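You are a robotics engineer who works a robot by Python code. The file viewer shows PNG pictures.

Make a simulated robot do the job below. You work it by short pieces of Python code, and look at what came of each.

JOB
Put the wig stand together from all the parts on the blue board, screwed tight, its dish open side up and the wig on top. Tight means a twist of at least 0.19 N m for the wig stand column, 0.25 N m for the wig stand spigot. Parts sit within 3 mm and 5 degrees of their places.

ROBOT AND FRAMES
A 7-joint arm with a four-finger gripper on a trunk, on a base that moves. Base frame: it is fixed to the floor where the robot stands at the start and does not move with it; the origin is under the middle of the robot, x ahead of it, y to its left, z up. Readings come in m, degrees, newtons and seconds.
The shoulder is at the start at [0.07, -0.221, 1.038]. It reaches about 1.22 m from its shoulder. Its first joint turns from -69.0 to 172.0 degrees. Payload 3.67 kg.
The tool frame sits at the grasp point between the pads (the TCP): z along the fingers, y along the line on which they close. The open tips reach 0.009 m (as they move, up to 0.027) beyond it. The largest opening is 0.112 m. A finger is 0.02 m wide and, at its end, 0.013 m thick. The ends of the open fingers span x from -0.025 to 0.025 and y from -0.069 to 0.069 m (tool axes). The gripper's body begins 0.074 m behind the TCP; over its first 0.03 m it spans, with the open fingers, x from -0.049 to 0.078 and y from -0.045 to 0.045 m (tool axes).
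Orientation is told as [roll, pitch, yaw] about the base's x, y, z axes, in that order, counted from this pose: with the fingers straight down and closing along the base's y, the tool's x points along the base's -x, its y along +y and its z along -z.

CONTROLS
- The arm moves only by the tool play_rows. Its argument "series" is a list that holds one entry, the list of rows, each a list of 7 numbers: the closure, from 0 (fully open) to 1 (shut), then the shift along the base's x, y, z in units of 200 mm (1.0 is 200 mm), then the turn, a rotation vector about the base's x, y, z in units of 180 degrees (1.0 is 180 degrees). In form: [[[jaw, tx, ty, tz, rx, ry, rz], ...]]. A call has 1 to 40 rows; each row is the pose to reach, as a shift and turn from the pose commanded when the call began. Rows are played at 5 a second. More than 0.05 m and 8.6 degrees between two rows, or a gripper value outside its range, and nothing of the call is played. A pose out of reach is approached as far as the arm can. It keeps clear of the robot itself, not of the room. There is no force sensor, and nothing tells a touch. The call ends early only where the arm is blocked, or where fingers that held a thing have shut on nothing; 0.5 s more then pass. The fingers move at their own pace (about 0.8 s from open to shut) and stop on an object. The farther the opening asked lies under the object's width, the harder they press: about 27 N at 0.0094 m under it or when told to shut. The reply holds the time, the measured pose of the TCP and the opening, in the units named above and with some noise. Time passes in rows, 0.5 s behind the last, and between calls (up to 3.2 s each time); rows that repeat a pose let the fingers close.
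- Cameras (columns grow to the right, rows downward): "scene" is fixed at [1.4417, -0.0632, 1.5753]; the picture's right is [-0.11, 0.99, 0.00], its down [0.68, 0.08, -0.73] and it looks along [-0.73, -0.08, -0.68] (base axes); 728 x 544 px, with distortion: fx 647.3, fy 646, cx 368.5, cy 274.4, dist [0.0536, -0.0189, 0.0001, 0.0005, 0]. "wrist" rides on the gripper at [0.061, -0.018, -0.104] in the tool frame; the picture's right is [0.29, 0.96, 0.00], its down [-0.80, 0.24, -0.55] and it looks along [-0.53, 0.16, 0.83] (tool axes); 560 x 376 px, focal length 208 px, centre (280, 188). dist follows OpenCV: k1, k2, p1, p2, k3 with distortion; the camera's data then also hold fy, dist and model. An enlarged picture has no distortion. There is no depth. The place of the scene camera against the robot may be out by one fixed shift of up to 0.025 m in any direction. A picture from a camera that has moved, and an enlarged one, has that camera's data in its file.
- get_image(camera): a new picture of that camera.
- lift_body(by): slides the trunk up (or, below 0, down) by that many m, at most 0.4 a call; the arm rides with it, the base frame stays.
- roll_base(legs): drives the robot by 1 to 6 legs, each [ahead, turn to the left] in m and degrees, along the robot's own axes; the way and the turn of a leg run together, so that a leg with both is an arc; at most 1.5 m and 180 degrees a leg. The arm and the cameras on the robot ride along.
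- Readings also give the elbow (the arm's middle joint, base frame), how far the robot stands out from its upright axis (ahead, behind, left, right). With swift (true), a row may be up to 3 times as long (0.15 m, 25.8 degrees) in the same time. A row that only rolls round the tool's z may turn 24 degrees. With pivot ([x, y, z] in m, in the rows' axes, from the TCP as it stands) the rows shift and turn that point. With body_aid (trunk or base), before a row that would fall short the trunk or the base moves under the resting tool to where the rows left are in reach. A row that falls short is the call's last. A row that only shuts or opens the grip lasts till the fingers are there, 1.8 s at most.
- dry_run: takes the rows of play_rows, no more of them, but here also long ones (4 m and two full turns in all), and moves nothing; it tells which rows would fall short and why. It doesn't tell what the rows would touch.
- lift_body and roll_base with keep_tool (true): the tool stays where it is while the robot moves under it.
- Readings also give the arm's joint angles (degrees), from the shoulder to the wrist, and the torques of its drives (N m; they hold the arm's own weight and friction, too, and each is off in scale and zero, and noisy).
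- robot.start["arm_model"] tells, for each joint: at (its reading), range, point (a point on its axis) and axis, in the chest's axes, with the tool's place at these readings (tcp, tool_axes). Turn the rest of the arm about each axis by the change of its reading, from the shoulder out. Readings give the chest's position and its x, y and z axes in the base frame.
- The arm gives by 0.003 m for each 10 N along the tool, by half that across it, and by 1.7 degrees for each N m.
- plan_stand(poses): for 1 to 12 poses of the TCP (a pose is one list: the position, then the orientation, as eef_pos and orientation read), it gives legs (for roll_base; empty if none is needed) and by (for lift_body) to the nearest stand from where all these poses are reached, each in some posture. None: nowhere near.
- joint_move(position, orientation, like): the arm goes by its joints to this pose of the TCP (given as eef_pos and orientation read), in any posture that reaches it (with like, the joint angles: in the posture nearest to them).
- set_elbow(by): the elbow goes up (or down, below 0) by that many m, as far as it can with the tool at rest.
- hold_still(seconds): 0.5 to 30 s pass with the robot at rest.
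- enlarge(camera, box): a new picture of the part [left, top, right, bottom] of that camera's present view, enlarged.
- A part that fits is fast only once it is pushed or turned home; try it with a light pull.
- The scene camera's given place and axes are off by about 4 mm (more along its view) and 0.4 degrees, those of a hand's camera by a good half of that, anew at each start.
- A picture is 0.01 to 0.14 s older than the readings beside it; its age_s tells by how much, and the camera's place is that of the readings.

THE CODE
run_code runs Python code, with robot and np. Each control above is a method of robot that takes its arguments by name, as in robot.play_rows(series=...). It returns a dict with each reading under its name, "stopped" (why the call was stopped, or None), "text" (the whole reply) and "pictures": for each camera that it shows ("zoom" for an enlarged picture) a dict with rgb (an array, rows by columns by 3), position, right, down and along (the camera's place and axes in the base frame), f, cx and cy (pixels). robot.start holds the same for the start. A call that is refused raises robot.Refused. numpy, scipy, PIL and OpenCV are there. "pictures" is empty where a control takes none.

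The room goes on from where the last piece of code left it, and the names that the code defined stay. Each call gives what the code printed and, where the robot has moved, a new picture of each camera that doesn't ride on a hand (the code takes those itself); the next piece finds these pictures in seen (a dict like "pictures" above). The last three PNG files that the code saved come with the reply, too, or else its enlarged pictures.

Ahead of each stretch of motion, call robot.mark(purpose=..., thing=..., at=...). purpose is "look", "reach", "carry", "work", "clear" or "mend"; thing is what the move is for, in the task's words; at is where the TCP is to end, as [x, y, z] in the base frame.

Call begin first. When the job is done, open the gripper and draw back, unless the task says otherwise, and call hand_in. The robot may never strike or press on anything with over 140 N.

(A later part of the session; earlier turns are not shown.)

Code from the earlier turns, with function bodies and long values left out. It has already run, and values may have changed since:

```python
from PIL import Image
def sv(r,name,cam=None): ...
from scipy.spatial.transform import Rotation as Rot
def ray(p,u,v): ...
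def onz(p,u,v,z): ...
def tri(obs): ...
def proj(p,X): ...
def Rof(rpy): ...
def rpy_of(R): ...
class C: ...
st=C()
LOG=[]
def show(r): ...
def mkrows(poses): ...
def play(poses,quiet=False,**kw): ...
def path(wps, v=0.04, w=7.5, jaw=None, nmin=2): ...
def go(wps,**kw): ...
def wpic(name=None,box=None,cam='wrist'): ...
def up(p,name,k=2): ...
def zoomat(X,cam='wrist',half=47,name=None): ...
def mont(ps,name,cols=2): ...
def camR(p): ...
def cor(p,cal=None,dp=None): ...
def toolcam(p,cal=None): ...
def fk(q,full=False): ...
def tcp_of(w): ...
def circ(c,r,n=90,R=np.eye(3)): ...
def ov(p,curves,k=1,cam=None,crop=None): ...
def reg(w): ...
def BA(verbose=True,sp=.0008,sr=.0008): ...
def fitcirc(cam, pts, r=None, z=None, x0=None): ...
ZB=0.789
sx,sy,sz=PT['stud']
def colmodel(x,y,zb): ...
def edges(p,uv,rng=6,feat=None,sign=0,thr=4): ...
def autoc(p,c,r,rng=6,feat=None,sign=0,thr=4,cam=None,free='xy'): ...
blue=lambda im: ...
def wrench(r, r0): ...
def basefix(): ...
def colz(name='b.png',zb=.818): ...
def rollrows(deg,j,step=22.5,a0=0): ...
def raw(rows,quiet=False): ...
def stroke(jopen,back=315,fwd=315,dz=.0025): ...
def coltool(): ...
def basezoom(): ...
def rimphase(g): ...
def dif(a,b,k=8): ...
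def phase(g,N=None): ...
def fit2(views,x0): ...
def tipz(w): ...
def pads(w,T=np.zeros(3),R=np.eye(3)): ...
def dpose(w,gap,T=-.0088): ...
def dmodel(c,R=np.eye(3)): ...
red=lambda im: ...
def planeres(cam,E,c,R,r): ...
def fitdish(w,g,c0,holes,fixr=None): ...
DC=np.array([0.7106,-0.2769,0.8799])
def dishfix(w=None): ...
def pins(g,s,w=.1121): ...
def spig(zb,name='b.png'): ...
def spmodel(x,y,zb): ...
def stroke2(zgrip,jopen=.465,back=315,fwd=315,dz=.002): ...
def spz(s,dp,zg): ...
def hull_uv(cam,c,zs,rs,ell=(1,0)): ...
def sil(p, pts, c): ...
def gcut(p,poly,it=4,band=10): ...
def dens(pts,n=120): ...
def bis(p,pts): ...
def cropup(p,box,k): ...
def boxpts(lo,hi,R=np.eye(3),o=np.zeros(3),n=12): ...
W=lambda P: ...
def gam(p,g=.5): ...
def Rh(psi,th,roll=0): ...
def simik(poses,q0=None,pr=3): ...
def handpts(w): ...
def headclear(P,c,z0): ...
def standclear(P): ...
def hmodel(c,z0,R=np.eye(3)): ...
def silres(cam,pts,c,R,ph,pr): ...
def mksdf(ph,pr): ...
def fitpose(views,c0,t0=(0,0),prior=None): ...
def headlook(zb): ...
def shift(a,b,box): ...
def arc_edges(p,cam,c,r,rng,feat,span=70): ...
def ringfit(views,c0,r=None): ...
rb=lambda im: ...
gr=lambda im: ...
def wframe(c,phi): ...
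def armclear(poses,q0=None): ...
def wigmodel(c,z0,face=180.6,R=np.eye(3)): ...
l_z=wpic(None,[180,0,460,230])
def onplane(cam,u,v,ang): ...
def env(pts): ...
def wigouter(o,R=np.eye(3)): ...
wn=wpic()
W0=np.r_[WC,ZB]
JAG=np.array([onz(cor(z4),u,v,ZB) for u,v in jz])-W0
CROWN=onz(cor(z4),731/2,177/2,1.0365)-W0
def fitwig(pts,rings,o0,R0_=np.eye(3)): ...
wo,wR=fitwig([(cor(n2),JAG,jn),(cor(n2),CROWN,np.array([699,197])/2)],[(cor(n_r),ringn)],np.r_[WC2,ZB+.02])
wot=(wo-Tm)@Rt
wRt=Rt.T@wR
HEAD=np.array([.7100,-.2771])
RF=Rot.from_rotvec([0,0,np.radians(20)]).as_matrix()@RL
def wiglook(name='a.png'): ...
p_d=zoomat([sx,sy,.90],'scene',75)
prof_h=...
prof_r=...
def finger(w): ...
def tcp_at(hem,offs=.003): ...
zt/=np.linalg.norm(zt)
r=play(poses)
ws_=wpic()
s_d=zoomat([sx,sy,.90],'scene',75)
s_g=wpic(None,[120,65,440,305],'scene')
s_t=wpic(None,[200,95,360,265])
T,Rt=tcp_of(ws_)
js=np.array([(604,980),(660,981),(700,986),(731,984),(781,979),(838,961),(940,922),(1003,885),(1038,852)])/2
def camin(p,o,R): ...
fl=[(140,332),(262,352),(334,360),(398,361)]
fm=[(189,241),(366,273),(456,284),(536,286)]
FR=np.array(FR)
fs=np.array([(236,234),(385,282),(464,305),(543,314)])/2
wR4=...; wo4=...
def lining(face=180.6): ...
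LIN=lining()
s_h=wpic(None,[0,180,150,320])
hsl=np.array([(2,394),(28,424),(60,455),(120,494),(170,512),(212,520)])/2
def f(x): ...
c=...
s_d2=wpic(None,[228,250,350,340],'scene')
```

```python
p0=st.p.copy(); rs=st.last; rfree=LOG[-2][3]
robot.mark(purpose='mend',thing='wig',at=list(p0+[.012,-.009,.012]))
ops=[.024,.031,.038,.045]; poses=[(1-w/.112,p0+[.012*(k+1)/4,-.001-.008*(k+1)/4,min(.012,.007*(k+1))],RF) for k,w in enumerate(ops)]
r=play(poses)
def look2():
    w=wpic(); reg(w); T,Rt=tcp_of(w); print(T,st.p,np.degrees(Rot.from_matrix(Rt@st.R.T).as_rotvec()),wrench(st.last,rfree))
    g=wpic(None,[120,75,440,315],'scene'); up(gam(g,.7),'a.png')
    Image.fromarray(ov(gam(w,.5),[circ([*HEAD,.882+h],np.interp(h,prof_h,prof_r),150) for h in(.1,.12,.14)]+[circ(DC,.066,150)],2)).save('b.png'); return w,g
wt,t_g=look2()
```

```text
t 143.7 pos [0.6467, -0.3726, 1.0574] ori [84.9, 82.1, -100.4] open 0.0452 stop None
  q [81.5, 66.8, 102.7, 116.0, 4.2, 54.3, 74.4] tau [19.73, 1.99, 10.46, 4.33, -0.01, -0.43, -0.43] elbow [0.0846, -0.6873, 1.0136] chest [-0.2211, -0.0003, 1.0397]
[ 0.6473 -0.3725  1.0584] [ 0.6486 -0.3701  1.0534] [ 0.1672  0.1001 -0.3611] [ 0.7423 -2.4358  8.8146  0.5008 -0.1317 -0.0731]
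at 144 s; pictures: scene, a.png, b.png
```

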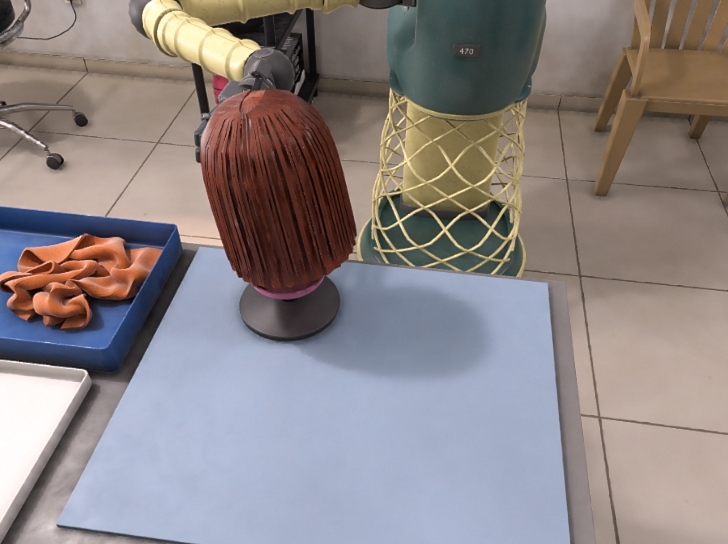

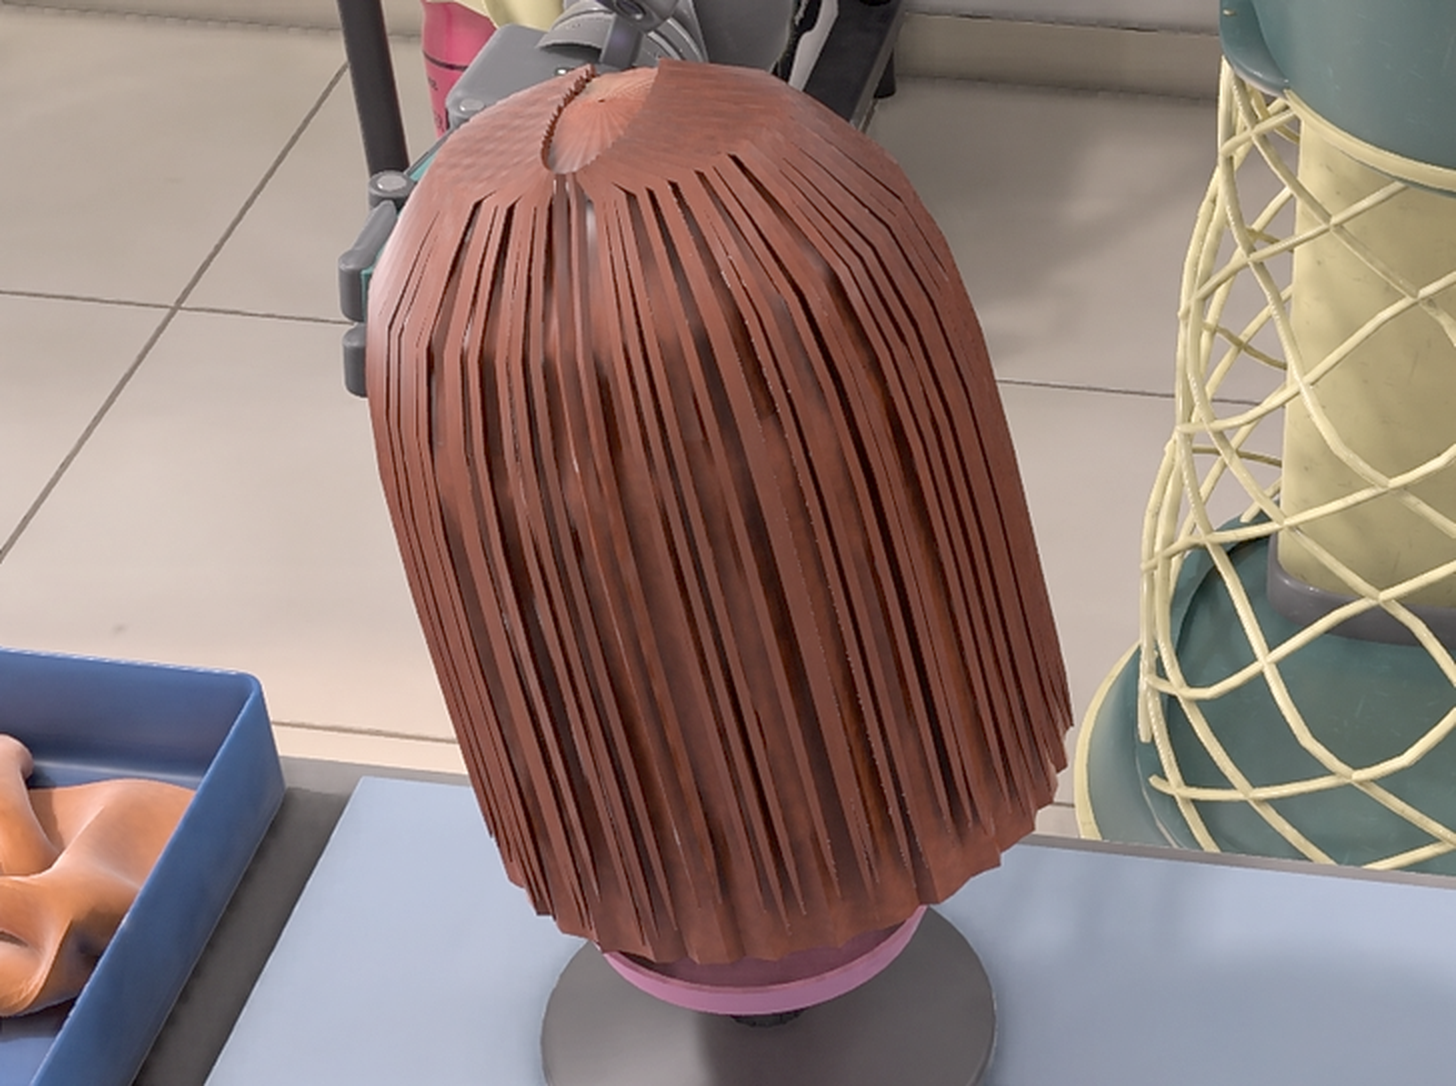

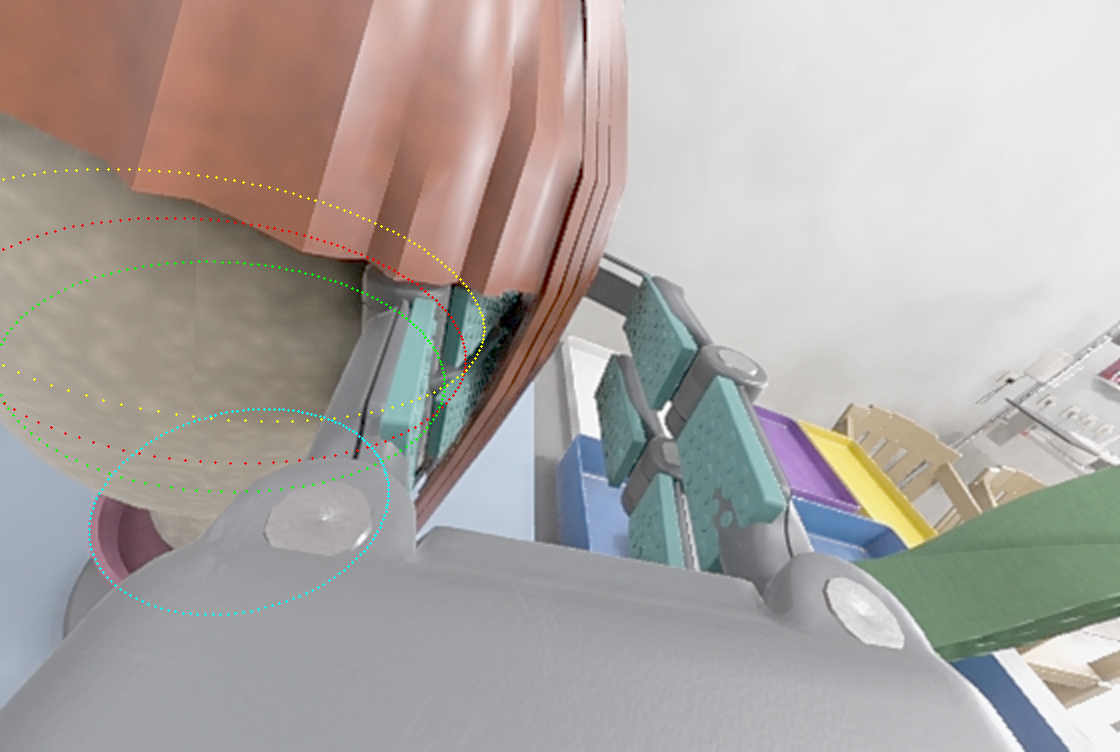

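```python
jt=np.array([(602,953),(656,958),(695,963),(727,961),(778,957),(836,945),(935,902),(1001,864),(1036,830)])/2; ft=np.array([(134,190),(302,249),(412,282),(507,294)])/2
wo5,wR5=fitwig([(cor(t_g),JAG,jt),(cor(t_g),CROWN,np.array([602,101])/2),(cor(wt),FR[:3],ft[:3])],[],wo4,wR4)
T,Rt=tcp_of(wt); print('hole',wo5+wR5@CROWN,'axis at .11',wo5+wR5[:,2]*.11,'wig centre in tool',(wo5+wR5[:,2]*.13-T)@Rt)
for x in(-.025,.025):
    for z in(tipz(.045),tipz(.045)-.02): P=(T+Rt@[x,-.0226,z]-wo5)@wR5; print('inner pad',x,round(z,3),'r',np.hypot(*P[:2]).round(4),'ang',np.degrees(np.arctan2(P[1],P[0])).round(1),'h',P[2].round(4))
hsl=np.array([(2,427),(40,462),(100,494),(150,508),(215,514)])/2
def scanhead(w,hsl,wo_,wR_,opening):
    T,Rt=tcp_of(w)
    def f(x):
        R=Rot.from_rotvec([x[0],x[1],0]).as_matrix(); return silres(cor(w),hsl,np.r_[HEAD,.882+.024*np.hypot(*x)],R,prof_h,prof_r)
    for ty in np.arange(-7,1.1,1.):
        best=min([(np.abs(f(np.radians([tx,ty]))).mean(),tx) for tx in np.arange(-6,8,.5)]); R=Rot.from_rotvec(np.radians([best[1],ty,0])).as_matrix(); c=np.r_[HEAD,.883]
        hcl=lambda P: headclear((P-c)@R,np.zeros(2),0)
        F=finger(opening); a=hcl(T+F@Rt.T); b=hcl(wo_+LIN@wR_.T)
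        print(ty,np.round(best,2),'finger',a.min().round(4),F[a.argmin()],'lining',b.min().round(4),LIN[b.argmin()])
scanhead(wt,hsl,wo5,wR5,.0452)
t_t=wpic(None,[140,110,300,280]); up(gam(t_t,.45),'b.png'); t_d2=wpic(None,[228,250,350,340],'scene'); print('base',shift(s_d2,t_d2,[50,280,200,500]),shift(s_d2,t_d2,[560,250,700,480]))
```

```text
o [ 0.711  -0.2627  0.9203] rpy [ 9.677  -5.4036  1.7779] axis [-0.0876 -0.1709  0.9814] res 0.92 5.29 sd [0.0016 0.0007 0.0007 0.0055 0.0073 0.004 ]
hole [ 0.6893 -0.3047  1.1632] axis at .11 [ 0.7014 -0.2815  1.0282] wig centre in tool [ 0.003  -0.0926  0.044 ]
inner pad -0.025 0.026 r 0.0773 ang -111.4 h 0.1269
inner pad -0.025 0.006 r 0.0842 ang -124.8 h 0.1286
inner pad 0.025 0.026 r 0.0611 ang -111.2 h 0.1742
inner pad 0.025 0.006 r 0.0685 ang -127.7 h 0.1759
-7.0 [5.58 7.5 ] finger -0.0351 [ 0.0065 -0.0356  0.0205] lining -0.0123 [-0.0424 -0.0753  0.11  ]
-6.0 [4.38 7.5 ] finger -0.0338 [ 0.0065 -0.0356  0.0205] lining -0.0111 [-0.0357 -0.0787  0.11  ]
-5.0 [4.17 5.5 ] finger -0.0274 [ 0.013  -0.0356  0.0205] lining -0.0055 [-0.0357 -0.0787  0.11  ]
-4.0 [3.89 4.  ] finger -0.022 [ 0.013  -0.0356  0.0205] lining -0.0013 [-0.0287 -0.0815  0.11  ]
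-3.0 [3.7 2. ] finger -0.0154 [ 0.     -0.0356  0.0205] lining 0.0024 [0.046  0.0672 0.16  ]
-2.0 [ 3.61 -0.5 ] finger -0.0079 [ 0.     -0.0356  0.0205] lining -0.0052 [0.0411 0.073  0.15  ]
-1.0 [ 3.87 -1.5 ] finger -0.0042 [-0.0065 -0.0356  0.0205] lining -0.009 [0.0473 0.0691 0.15  ]
0.0 [ 4.17 -3.5 ] finger 0.0017 [-0.0065 -0.0356  0.0205] lining -0.0154 [0.0411 0.073  0.15  ]
1.0 [ 4.46 -5.5 ] finger 0.0076 [-0.013  -0.0356  0.0205] lining -0.0208 [0.0422 0.0749 0.14  ]
base (array([-0.11, -0.1 ], dtype=float32), 1.0) (array([ 0.09, -0.08], dtype=float32), 0.99)
at 144 s; pictures: b.png
```

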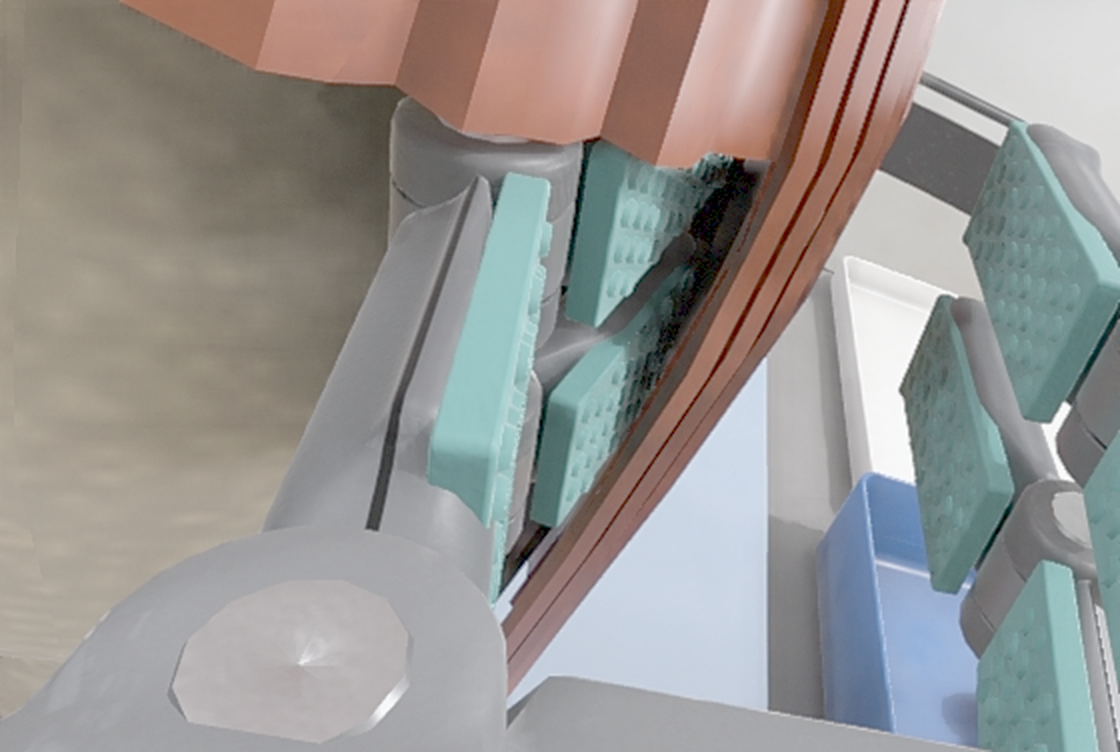

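```python
p0=st.p.copy()
robot.mark(purpose='mend',thing='wig',at=list(p0-zt*.009+[0,0,.014]))
r=play([(st.j,p0-zt*d+[0,-.001,z],RF) for d,z in((.001,.006),(.005,.011),(.009,.014))])
wu_,u_g=look2(); u_d2=wpic(None,[228,250,350,340],'scene'); print('base',shift(s_d2,u_d2,[50,280,200,500]),shift(s_d2,u_d2,[560,250,700,480])); u_t=wpic(None,[140,110,300,280]); mont([gam(t_t,.45),gam(u_t,.45)],'c.png')
```

```text
t 144.7 pos [0.6411, -0.3702, 1.0659] ori [84.2, 81.5, -101.4] open 0.0463 stop None
  q [82.5, 67.2, 102.5, 117.1, 5.3, 55.3, 73.3] tau [26.38, 5.74, 16.11, 3.99, -1.4, -0.3, -0.19] elbow [0.082, -0.6858, 1.02] chest [-0.2209, -0.0001, 1.0409]
[ 0.6409 -0.37    1.0651] [ 0.6397 -0.3703  1.0674] [-0.348   0.3587 -0.3505] [ 4.8716  2.3416  1.1359  0.2682  0.0581 -0.8302]
base (array([-0.1 , -0.16], dtype=float32), 1.0) (array([ 0.11, -0.05], dtype=float32), 1.0)
at 145 s; pictures: scene, a.png, b.png, c.png
```

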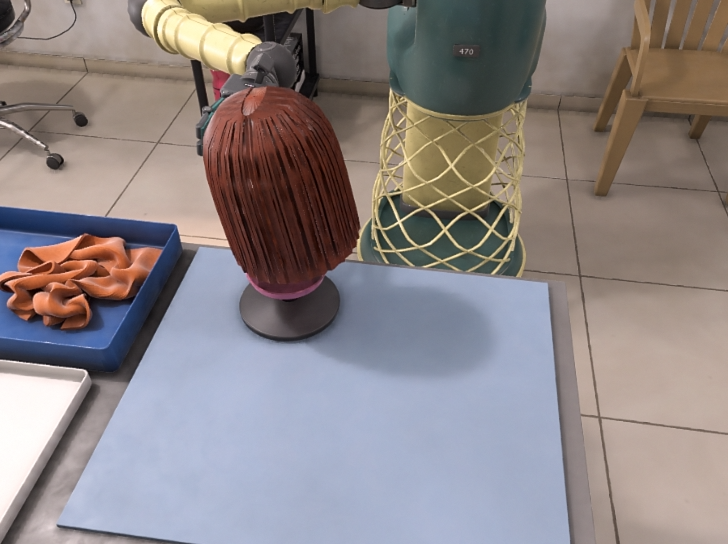

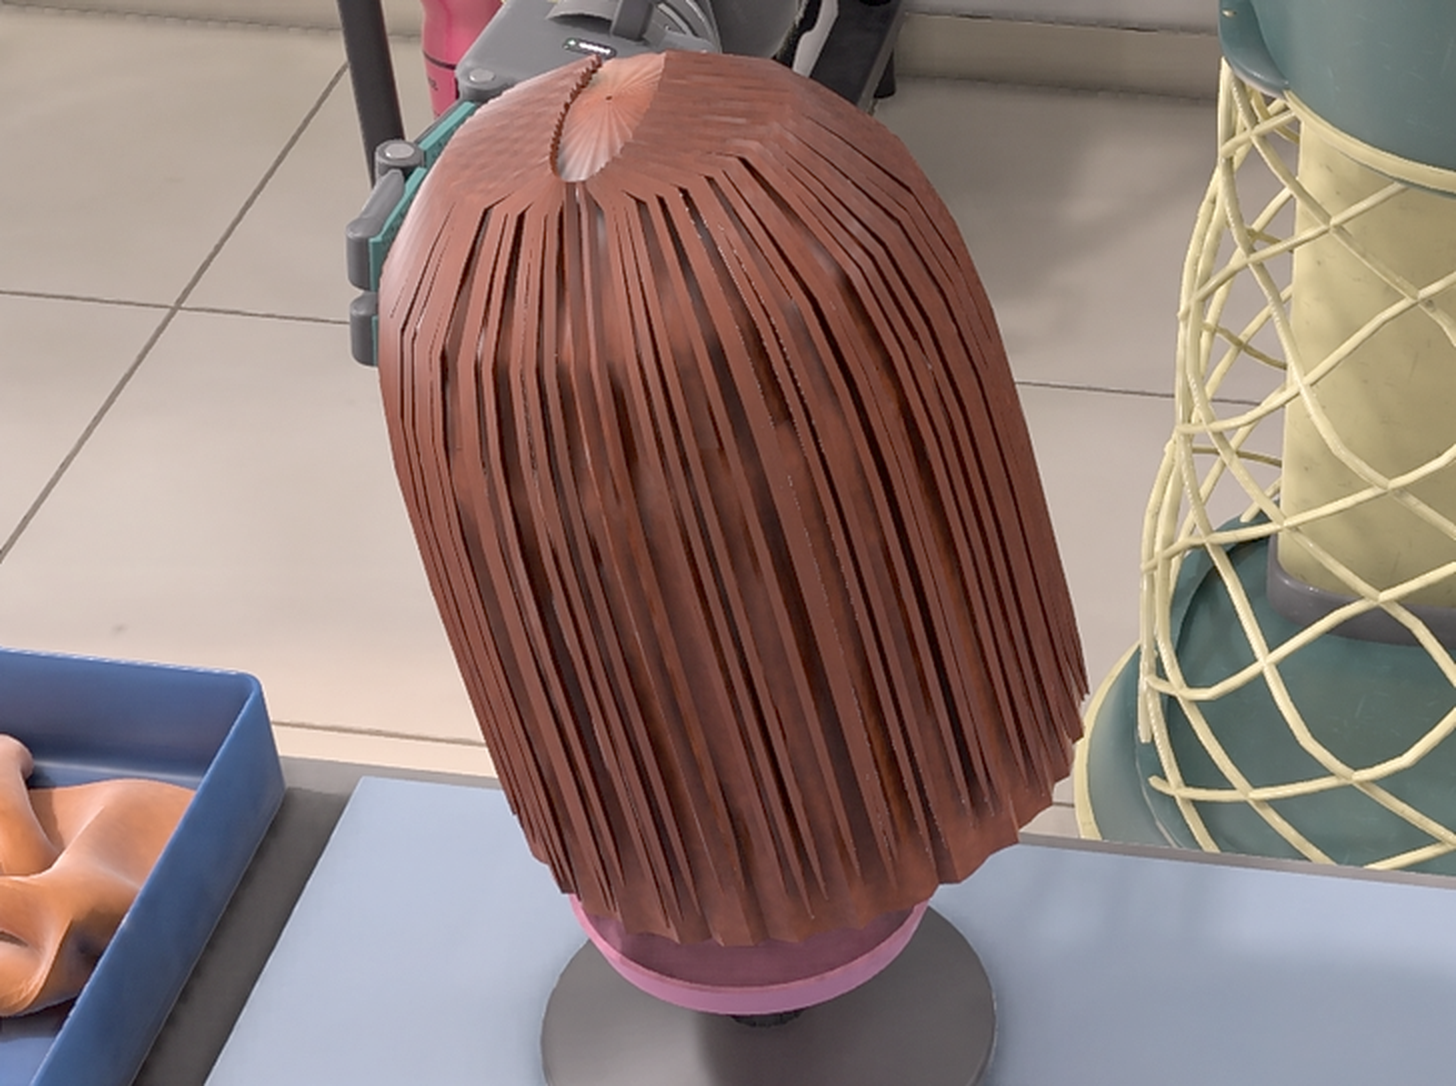

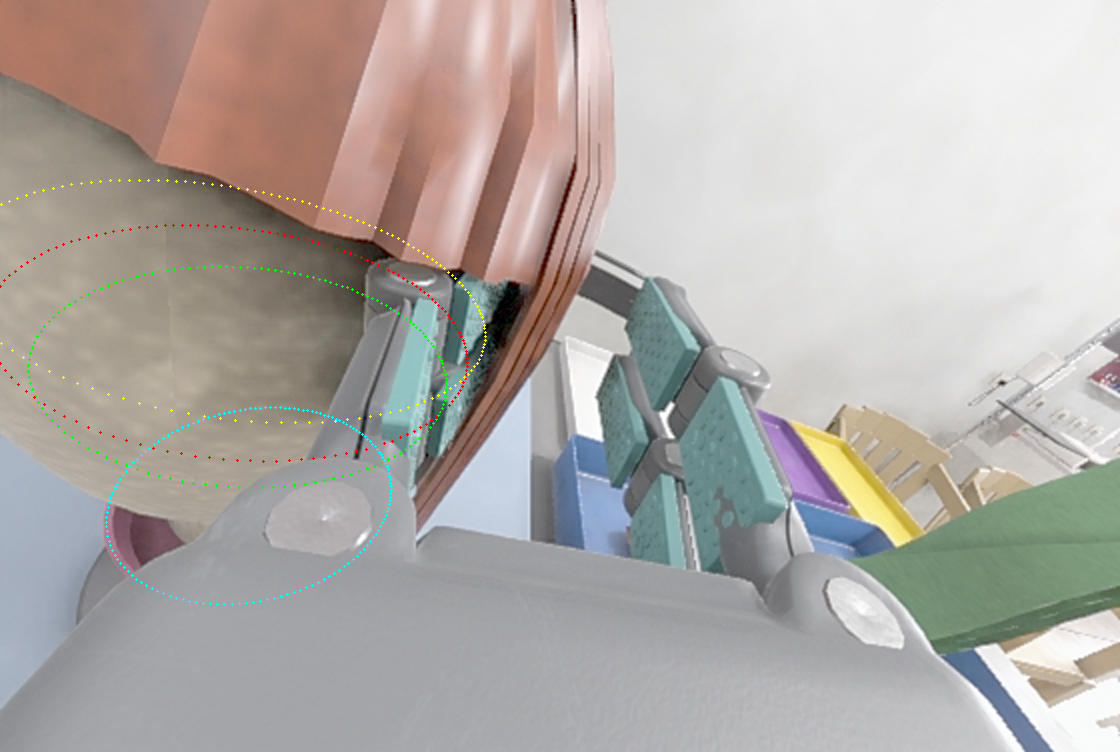

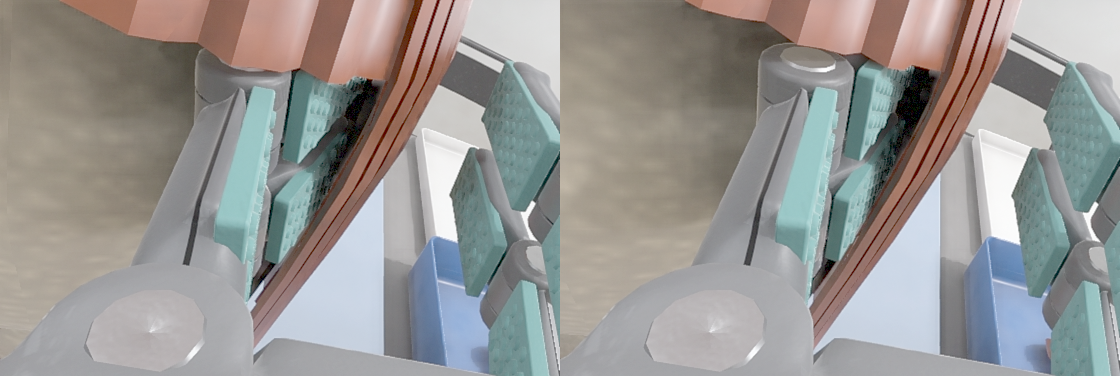

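```python
import inspect
look2()
```

```text
[ 0.6409 -0.37    1.0651] [ 0.6397 -0.3703  1.0674] [-0.348   0.3587 -0.3505] [ 4.8716  2.3416  1.1359  0.2682  0.0581 -0.8302]
at 145 s; pictures: a.png, b.png
```

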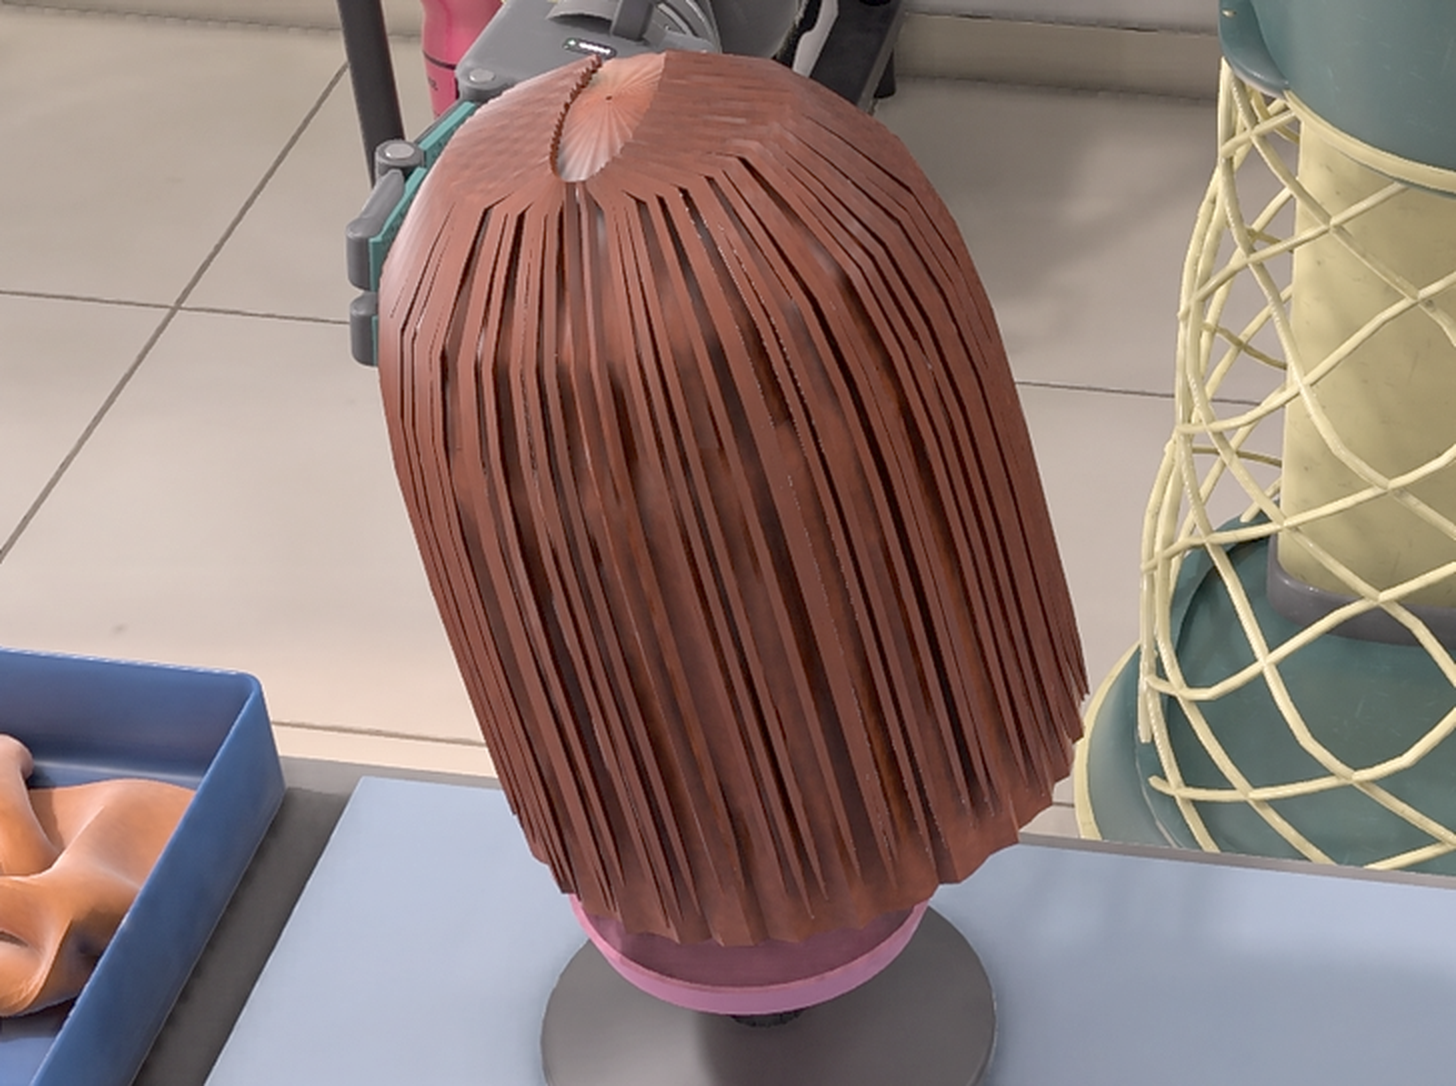

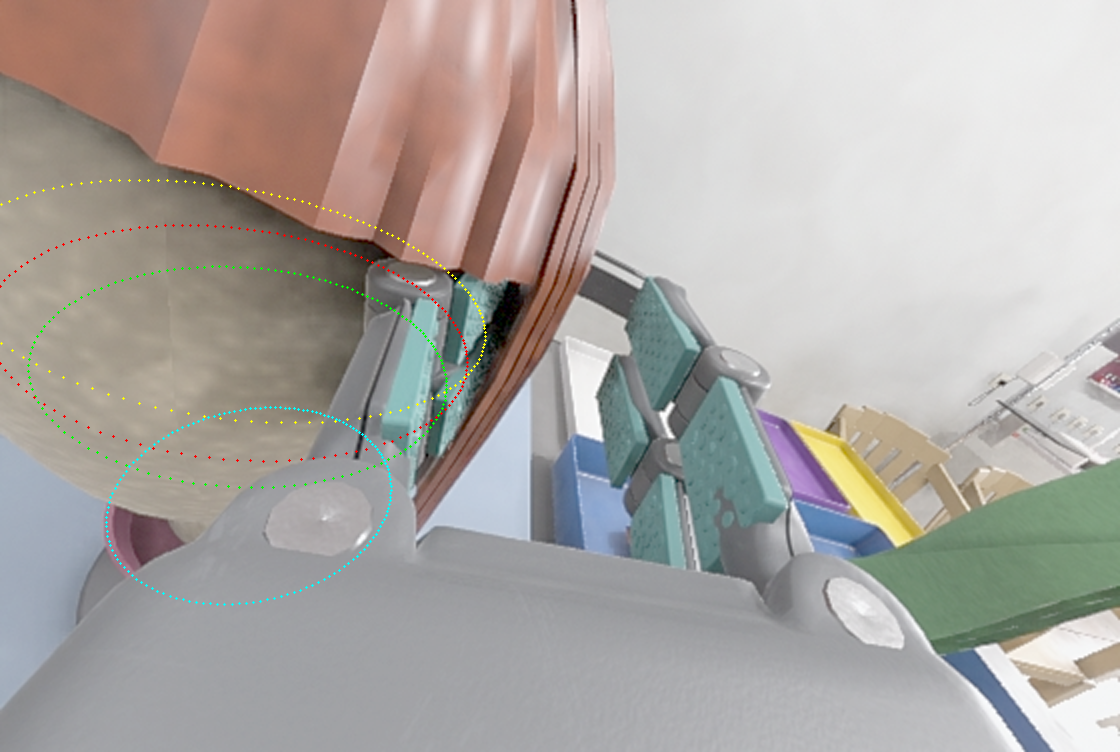

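```python
print(JAG,CROWN,FR,LIN,wo5,wR5,prof_h,prof_r)
for l in LOG[-8:]:
    print(round(l[0],3),l[1],Rot.from_matrix(l[2]@Rh(0,0).T).as_euler('ZYX',degrees=True).round(1),l[3]['eef_pos'],l[3].get('opening'),l[3]['joint torques'])
print([k for k in LOG[-1][3]])
w6=wpic(); g6=wpic(None,[120,75,440,315],'scene')
W=lambda P:wo5+np.atleast_2d(P)@wR5.T
Image.fromarray(ov(gam(g6,.7),[W(JAG),W(CROWN),circ(DC,.066,90),circ([sx,sy,ZB+.008],.085,90)],2)).save('a.png')
z6=wpic(None,[150,100,330,280]); up(gam(z6,.45),'b.png')
z7=wpic(None,[0,200,160,330]); Image.fromarray(ov(gam(z7,.5),[circ([*HEAD,.882],.0455,90),circ(DC,.066,150)],2)).save('c.png')
```

```text
[[ 0.0904 -0.0447  0.    ]
 [ 0.0965 -0.0236  0.    ]
 [ 0.0991 -0.0114  0.    ]
 [ 0.099   0.0003  0.    ]
 [ 0.0994  0.0151  0.    ]
 [ 0.0948  0.0346  0.    ]
 [ 0.0754  0.0646  0.    ]
 [ 0.0573  0.0829  0.    ]
 [ 0.0398  0.0926  0.    ]] [-0.      0.0003  0.2475] [[-0.0895 -0.0029  0.1794]
 [-0.084  -0.0213  0.1788]
 [-0.0795 -0.0348  0.1789]
 [-0.068  -0.0522  0.1783]] [[-0.043  -0.0762  0.    ]
 [-0.0361 -0.0797  0.    ]
 [-0.0291 -0.0825  0.    ]
 ...
 [-0.0271  0.0721  0.18  ]
 [-0.0333  0.0694  0.18  ]
 [-0.0392  0.0663  0.18  ]] [ 0.711  -0.2627  0.9203] [[ 0.9951 -0.0464 -0.0876]
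 [ 0.0309  0.9848 -0.1709]
 [ 0.0942  0.1673  0.9814]] [0.    0.003 0.02  0.038 0.044 0.048 0.06  0.07  0.08  0.09  0.1   0.12
 0.135 0.148 0.16  0.175 0.19  0.2   0.21  0.215 0.22  0.225 0.23  0.24
 0.245] [0.044  0.0457 0.0455 0.045  0.048  0.0503 0.056  0.062  0.067  0.0705
 0.0739 0.0788 0.0811 0.0818 0.0812 0.0793 0.0764 0.0739 0.0699 0.067
 0.0622 0.0562 0.0487 0.027  0.    ]
1 [ 0.884  -0.1811  0.939 ] [-25.    0.   -6.5] [0.8837, -0.1828, 0.9396] 0.0085 [39.2, 0.63, 12.55, 5.38, -1.31, 0.2, 0.05]
1 [ 0.884  -0.1791  0.959 ] [-25.    0.   -6.5] [0.8849, -0.1792, 0.9591] 0.0085 [40.69, 1.24, 13.46, 5.22, -1.55, 0.14, 0.16]
1 [ 0.6718 -0.3587  1.2497] [-5.   0.6 -8.1] [0.6707, -0.3589, 1.2498] 0.0085 [28.2, -2.32, 14.65, 0.13, -1.26, -0.63, -0.06]
1 [ 0.6736 -0.3574  1.1417] [-5.   0.6 -8.1] [0.6741, -0.3568, 1.1417] 0.0085 [28.56, 2.39, 15.06, 2.65, -1.32, -0.54, 0.07]
1 [ 0.6733 -0.3608  1.1129] [-5.   0.6 -8.1] [0.6717, -0.3618, 1.1121] 0.0085 [28.45, 4.13, 15.65, 2.91, -1.42, -0.12, 0.09]
0.862 [ 0.6366 -0.3611  1.0414] [-5.   0.6 -8.1] [0.6357, -0.3634, 1.0527] 0.0208 [11.6, 2.74, 2.43, 7.85, 1.92, -1.06, -1.64]
0.598 [ 0.6486 -0.3701  1.0534] [-5.   0.6 -8.1] [0.6467, -0.3726, 1.0574] 0.0452 [19.73, 1.99, 10.46, 4.33, -0.01, -0.43, -0.43]
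0.598 [ 0.6397 -0.3703  1.0674] [-5.   0.6 -8.1] [0.6411, -0.3702, 1.0659] 0.0463 [26.38, 5.74, 16.11, 3.99, -1.4, -0.3, -0.19]
['stopped', 'text', 'clock', 'eef_pos', 'orientation', 'opening', 'joint angles', 'joint torques', 'elbow', "joints allow a turn about the tool's z of", 'trunk travel left (down, up)', 'robot x, y, heading', 'stands out', 'chest position', 'chest axes']
at 145 s; pictures: a.png, b.png, c.png
```

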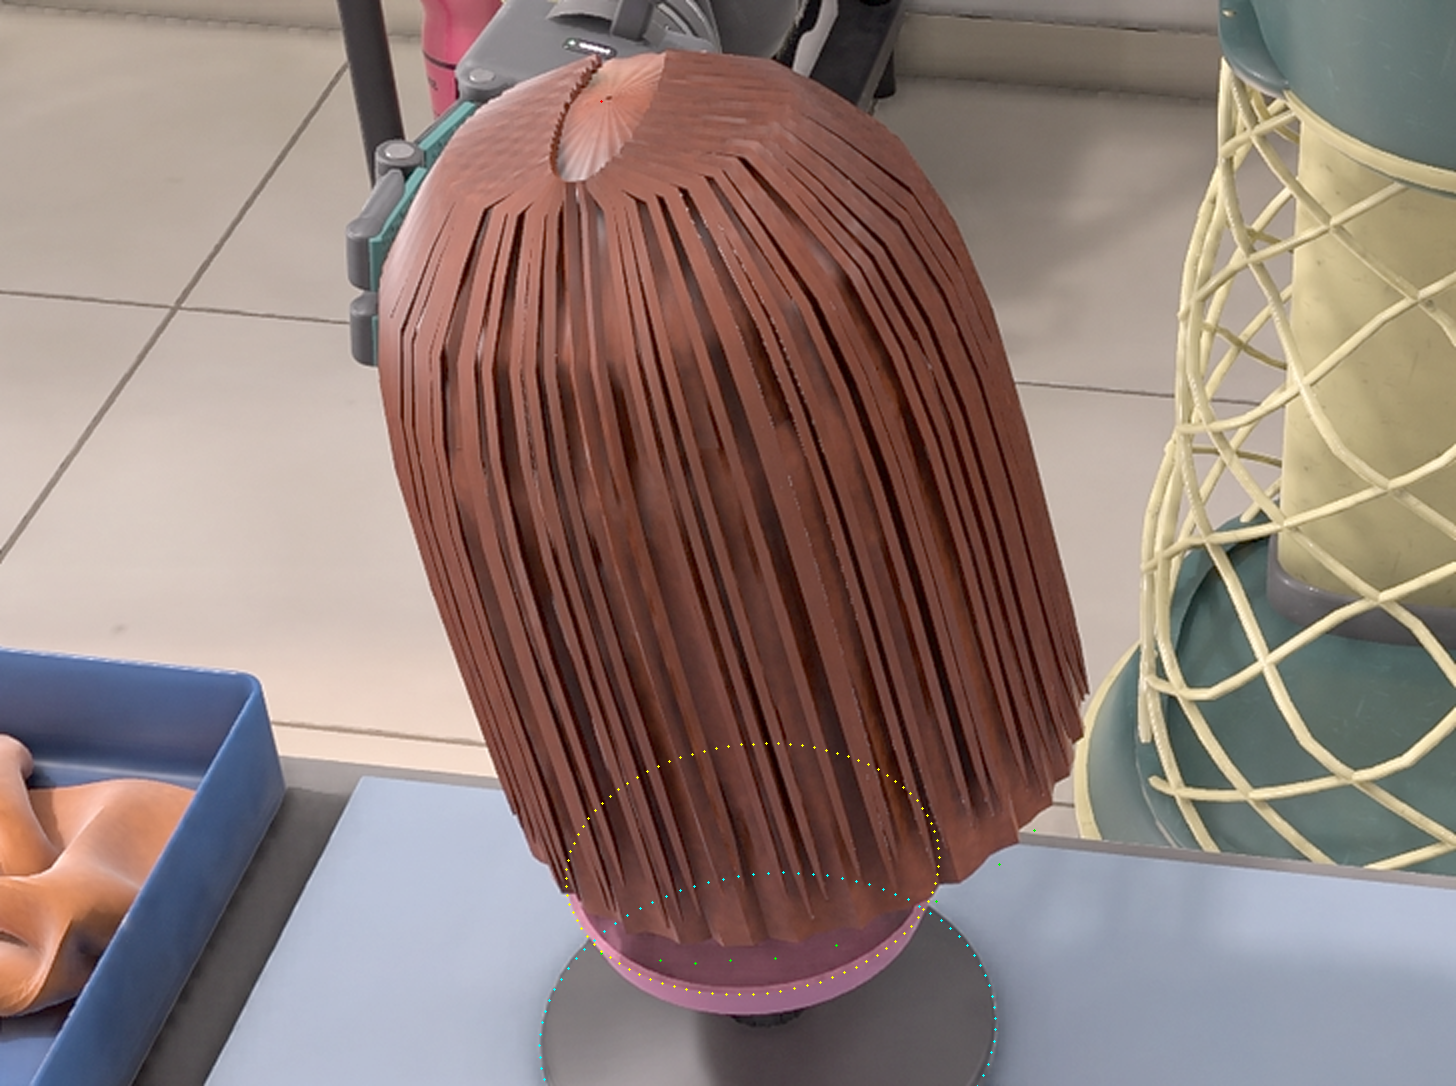

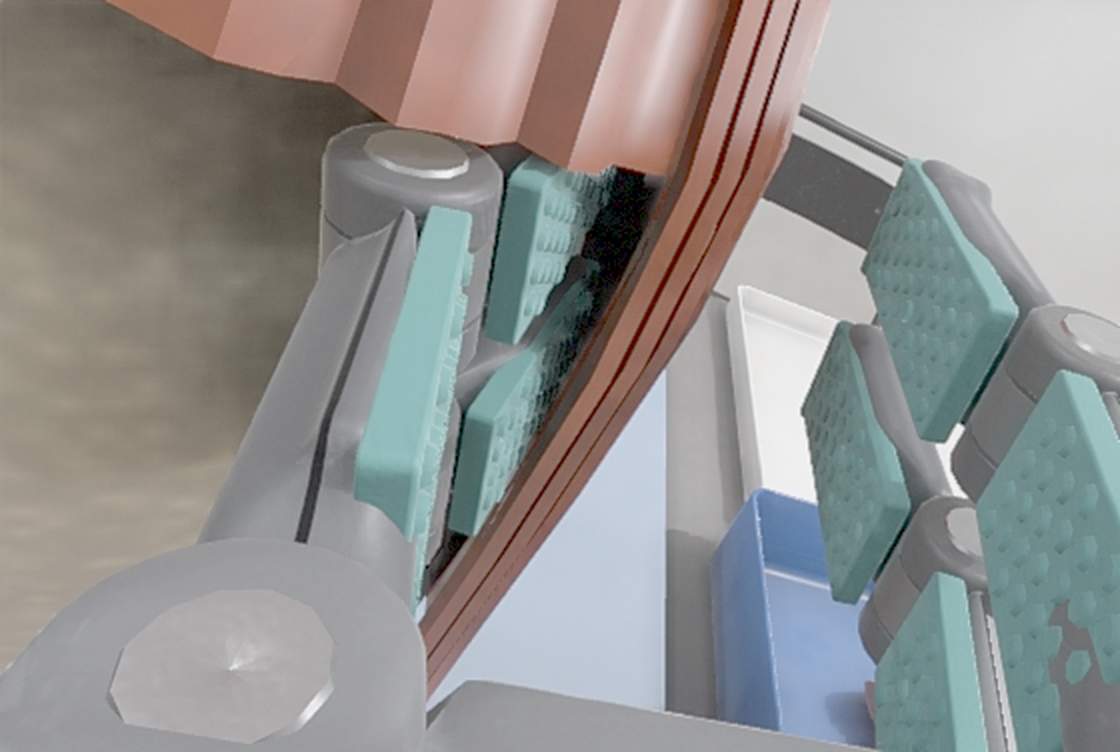

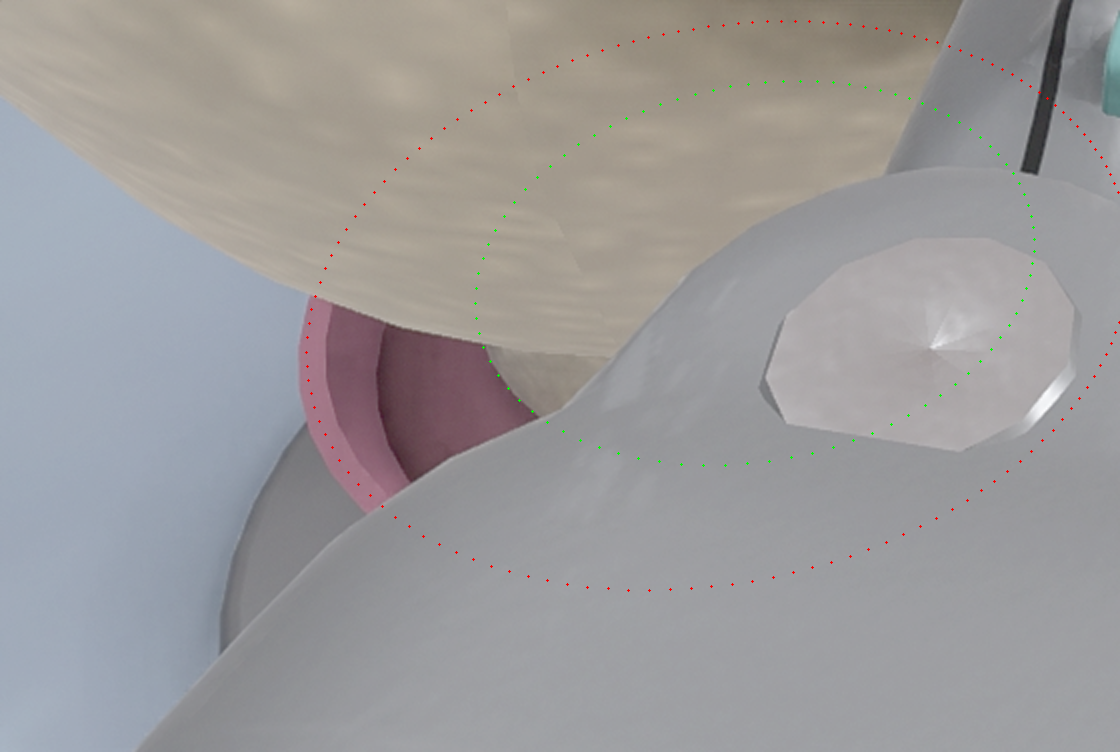

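```python
pics=[(k,v['cam'],round(v['f']),v['eef']) for k,v in list(globals().items()) if isinstance(v,dict) and 'rgb' in v and 'cam' in v]
print(pics[-40:])
h6=wpic(None,[228,215,368,320],'scene')
Image.fromarray(ov(gam(h6,.7),[W(JAG)],2)).save('a.png')
Image.fromarray(ov(gam(w6,.5),[W(FR),W(LIN[(LIN[:,1]<-.06)&(LIN[:,0]<-.038)])],2)).save('b.png')
```

```text
[('wm', 'wrist', 208, [0.8837, -0.1828, 0.9396]), ('m1', 'scene', 1686, [0.8837, -0.1828, 0.9396]), ('m_t', 'wrist', 459, [0.8837, -0.1828, 0.9396]), ('m2', 'scene', 1470, [0.8837, -0.1828, 0.9396]), ('m_r', 'wrist', 505, [0.8837, -0.1828, 0.9396]), ('wn', 'wrist', 208, [0.8849, -0.1792, 0.9591]), ('n2', 'scene', 1470, [0.8849, -0.1792, 0.9591]), ('n_r', 'wrist', 505, [0.8849, -0.1792, 0.9591]), ('n_t', 'wrist', 459, [0.8849, -0.1792, 0.9591]), ('wp', 'wrist', 208, [0.6707, -0.3589, 1.2498]), ('p_g', 'scene', 1474, [0.6707, -0.3589, 1.2498]), ('p_r', 'wrist', 505, [0.6707, -0.3589, 1.2498]), ('p_t', 'wrist', 459, [0.6707, -0.3589, 1.2498]), ('p_d', 'scene', 3133, [0.6707, -0.3589, 1.2498]), ('wq', 'wrist', 208, [0.6741, -0.3568, 1.1417]), ('q_g', 'scene', 1474, [0.6741, -0.3568, 1.1417]), ('q_t', 'wrist', 459, [0.6741, -0.3568, 1.1417]), ('q_d', 'scene', 3133, [0.6741, -0.3568, 1.1417]), ('wr_', 'wrist', 208, [0.6717, -0.3618, 1.1121]), ('r_g', 'scene', 1474, [0.6717, -0.3618, 1.1121]), ('r_t', 'wrist', 459, [0.6717, -0.3618, 1.1121]), ('r_d', 'scene', 3133, [0.6717, -0.3618, 1.1121]), ('ws_', 'wrist', 208, [0.6357, -0.3634, 1.0527]), ('s_g', 'scene', 1469, [0.6357, -0.3634, 1.0527]), ('s_d', 'scene', 3133, [0.6357, -0.3634, 1.0527]), ('s_t', 'wrist', 459, [0.6357, -0.3634, 1.0527]), ('s_h', 'wrist', 557, [0.6357, -0.3634, 1.0527]), ('s_d2', 'scene', 3872, [0.6357, -0.3634, 1.0527]), ('wt', 'wrist', 208, [0.6467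, -0.3726, 1.0574]), ('t_g', 'scene', 1468, [0.6467, -0.3726, 1.0574]), ('t_t', 'wrist', 459, [0.6467, -0.3726, 1.0574]), ('t_d2', 'scene', 3872, [0.6467, -0.3726, 1.0574]), ('wu_', 'wrist', 208, [0.6411, -0.3702, 1.0659]), ('u_g', 'scene', 1468, [0.6411, -0.3702, 1.0659]), ('u_d2', 'scene', 3872, [0.6411, -0.3702, 1.0659]), ('u_t', 'wrist', 459, [0.6411, -0.3702, 1.0659]), ('w6', 'wrist', 208, [0.6411, -0.3702, 1.0659]), ('g6', 'scene', 1468, [0.6411, -0.3702, 1.0659]), ('z6', 'wrist', 433, [0.6411, -0.3702, 1.0659]), ('z7', 'wrist', 600, [0.6411, -0.3702, 1.0659])]
at 145 s; pictures: a.png, b.png
```

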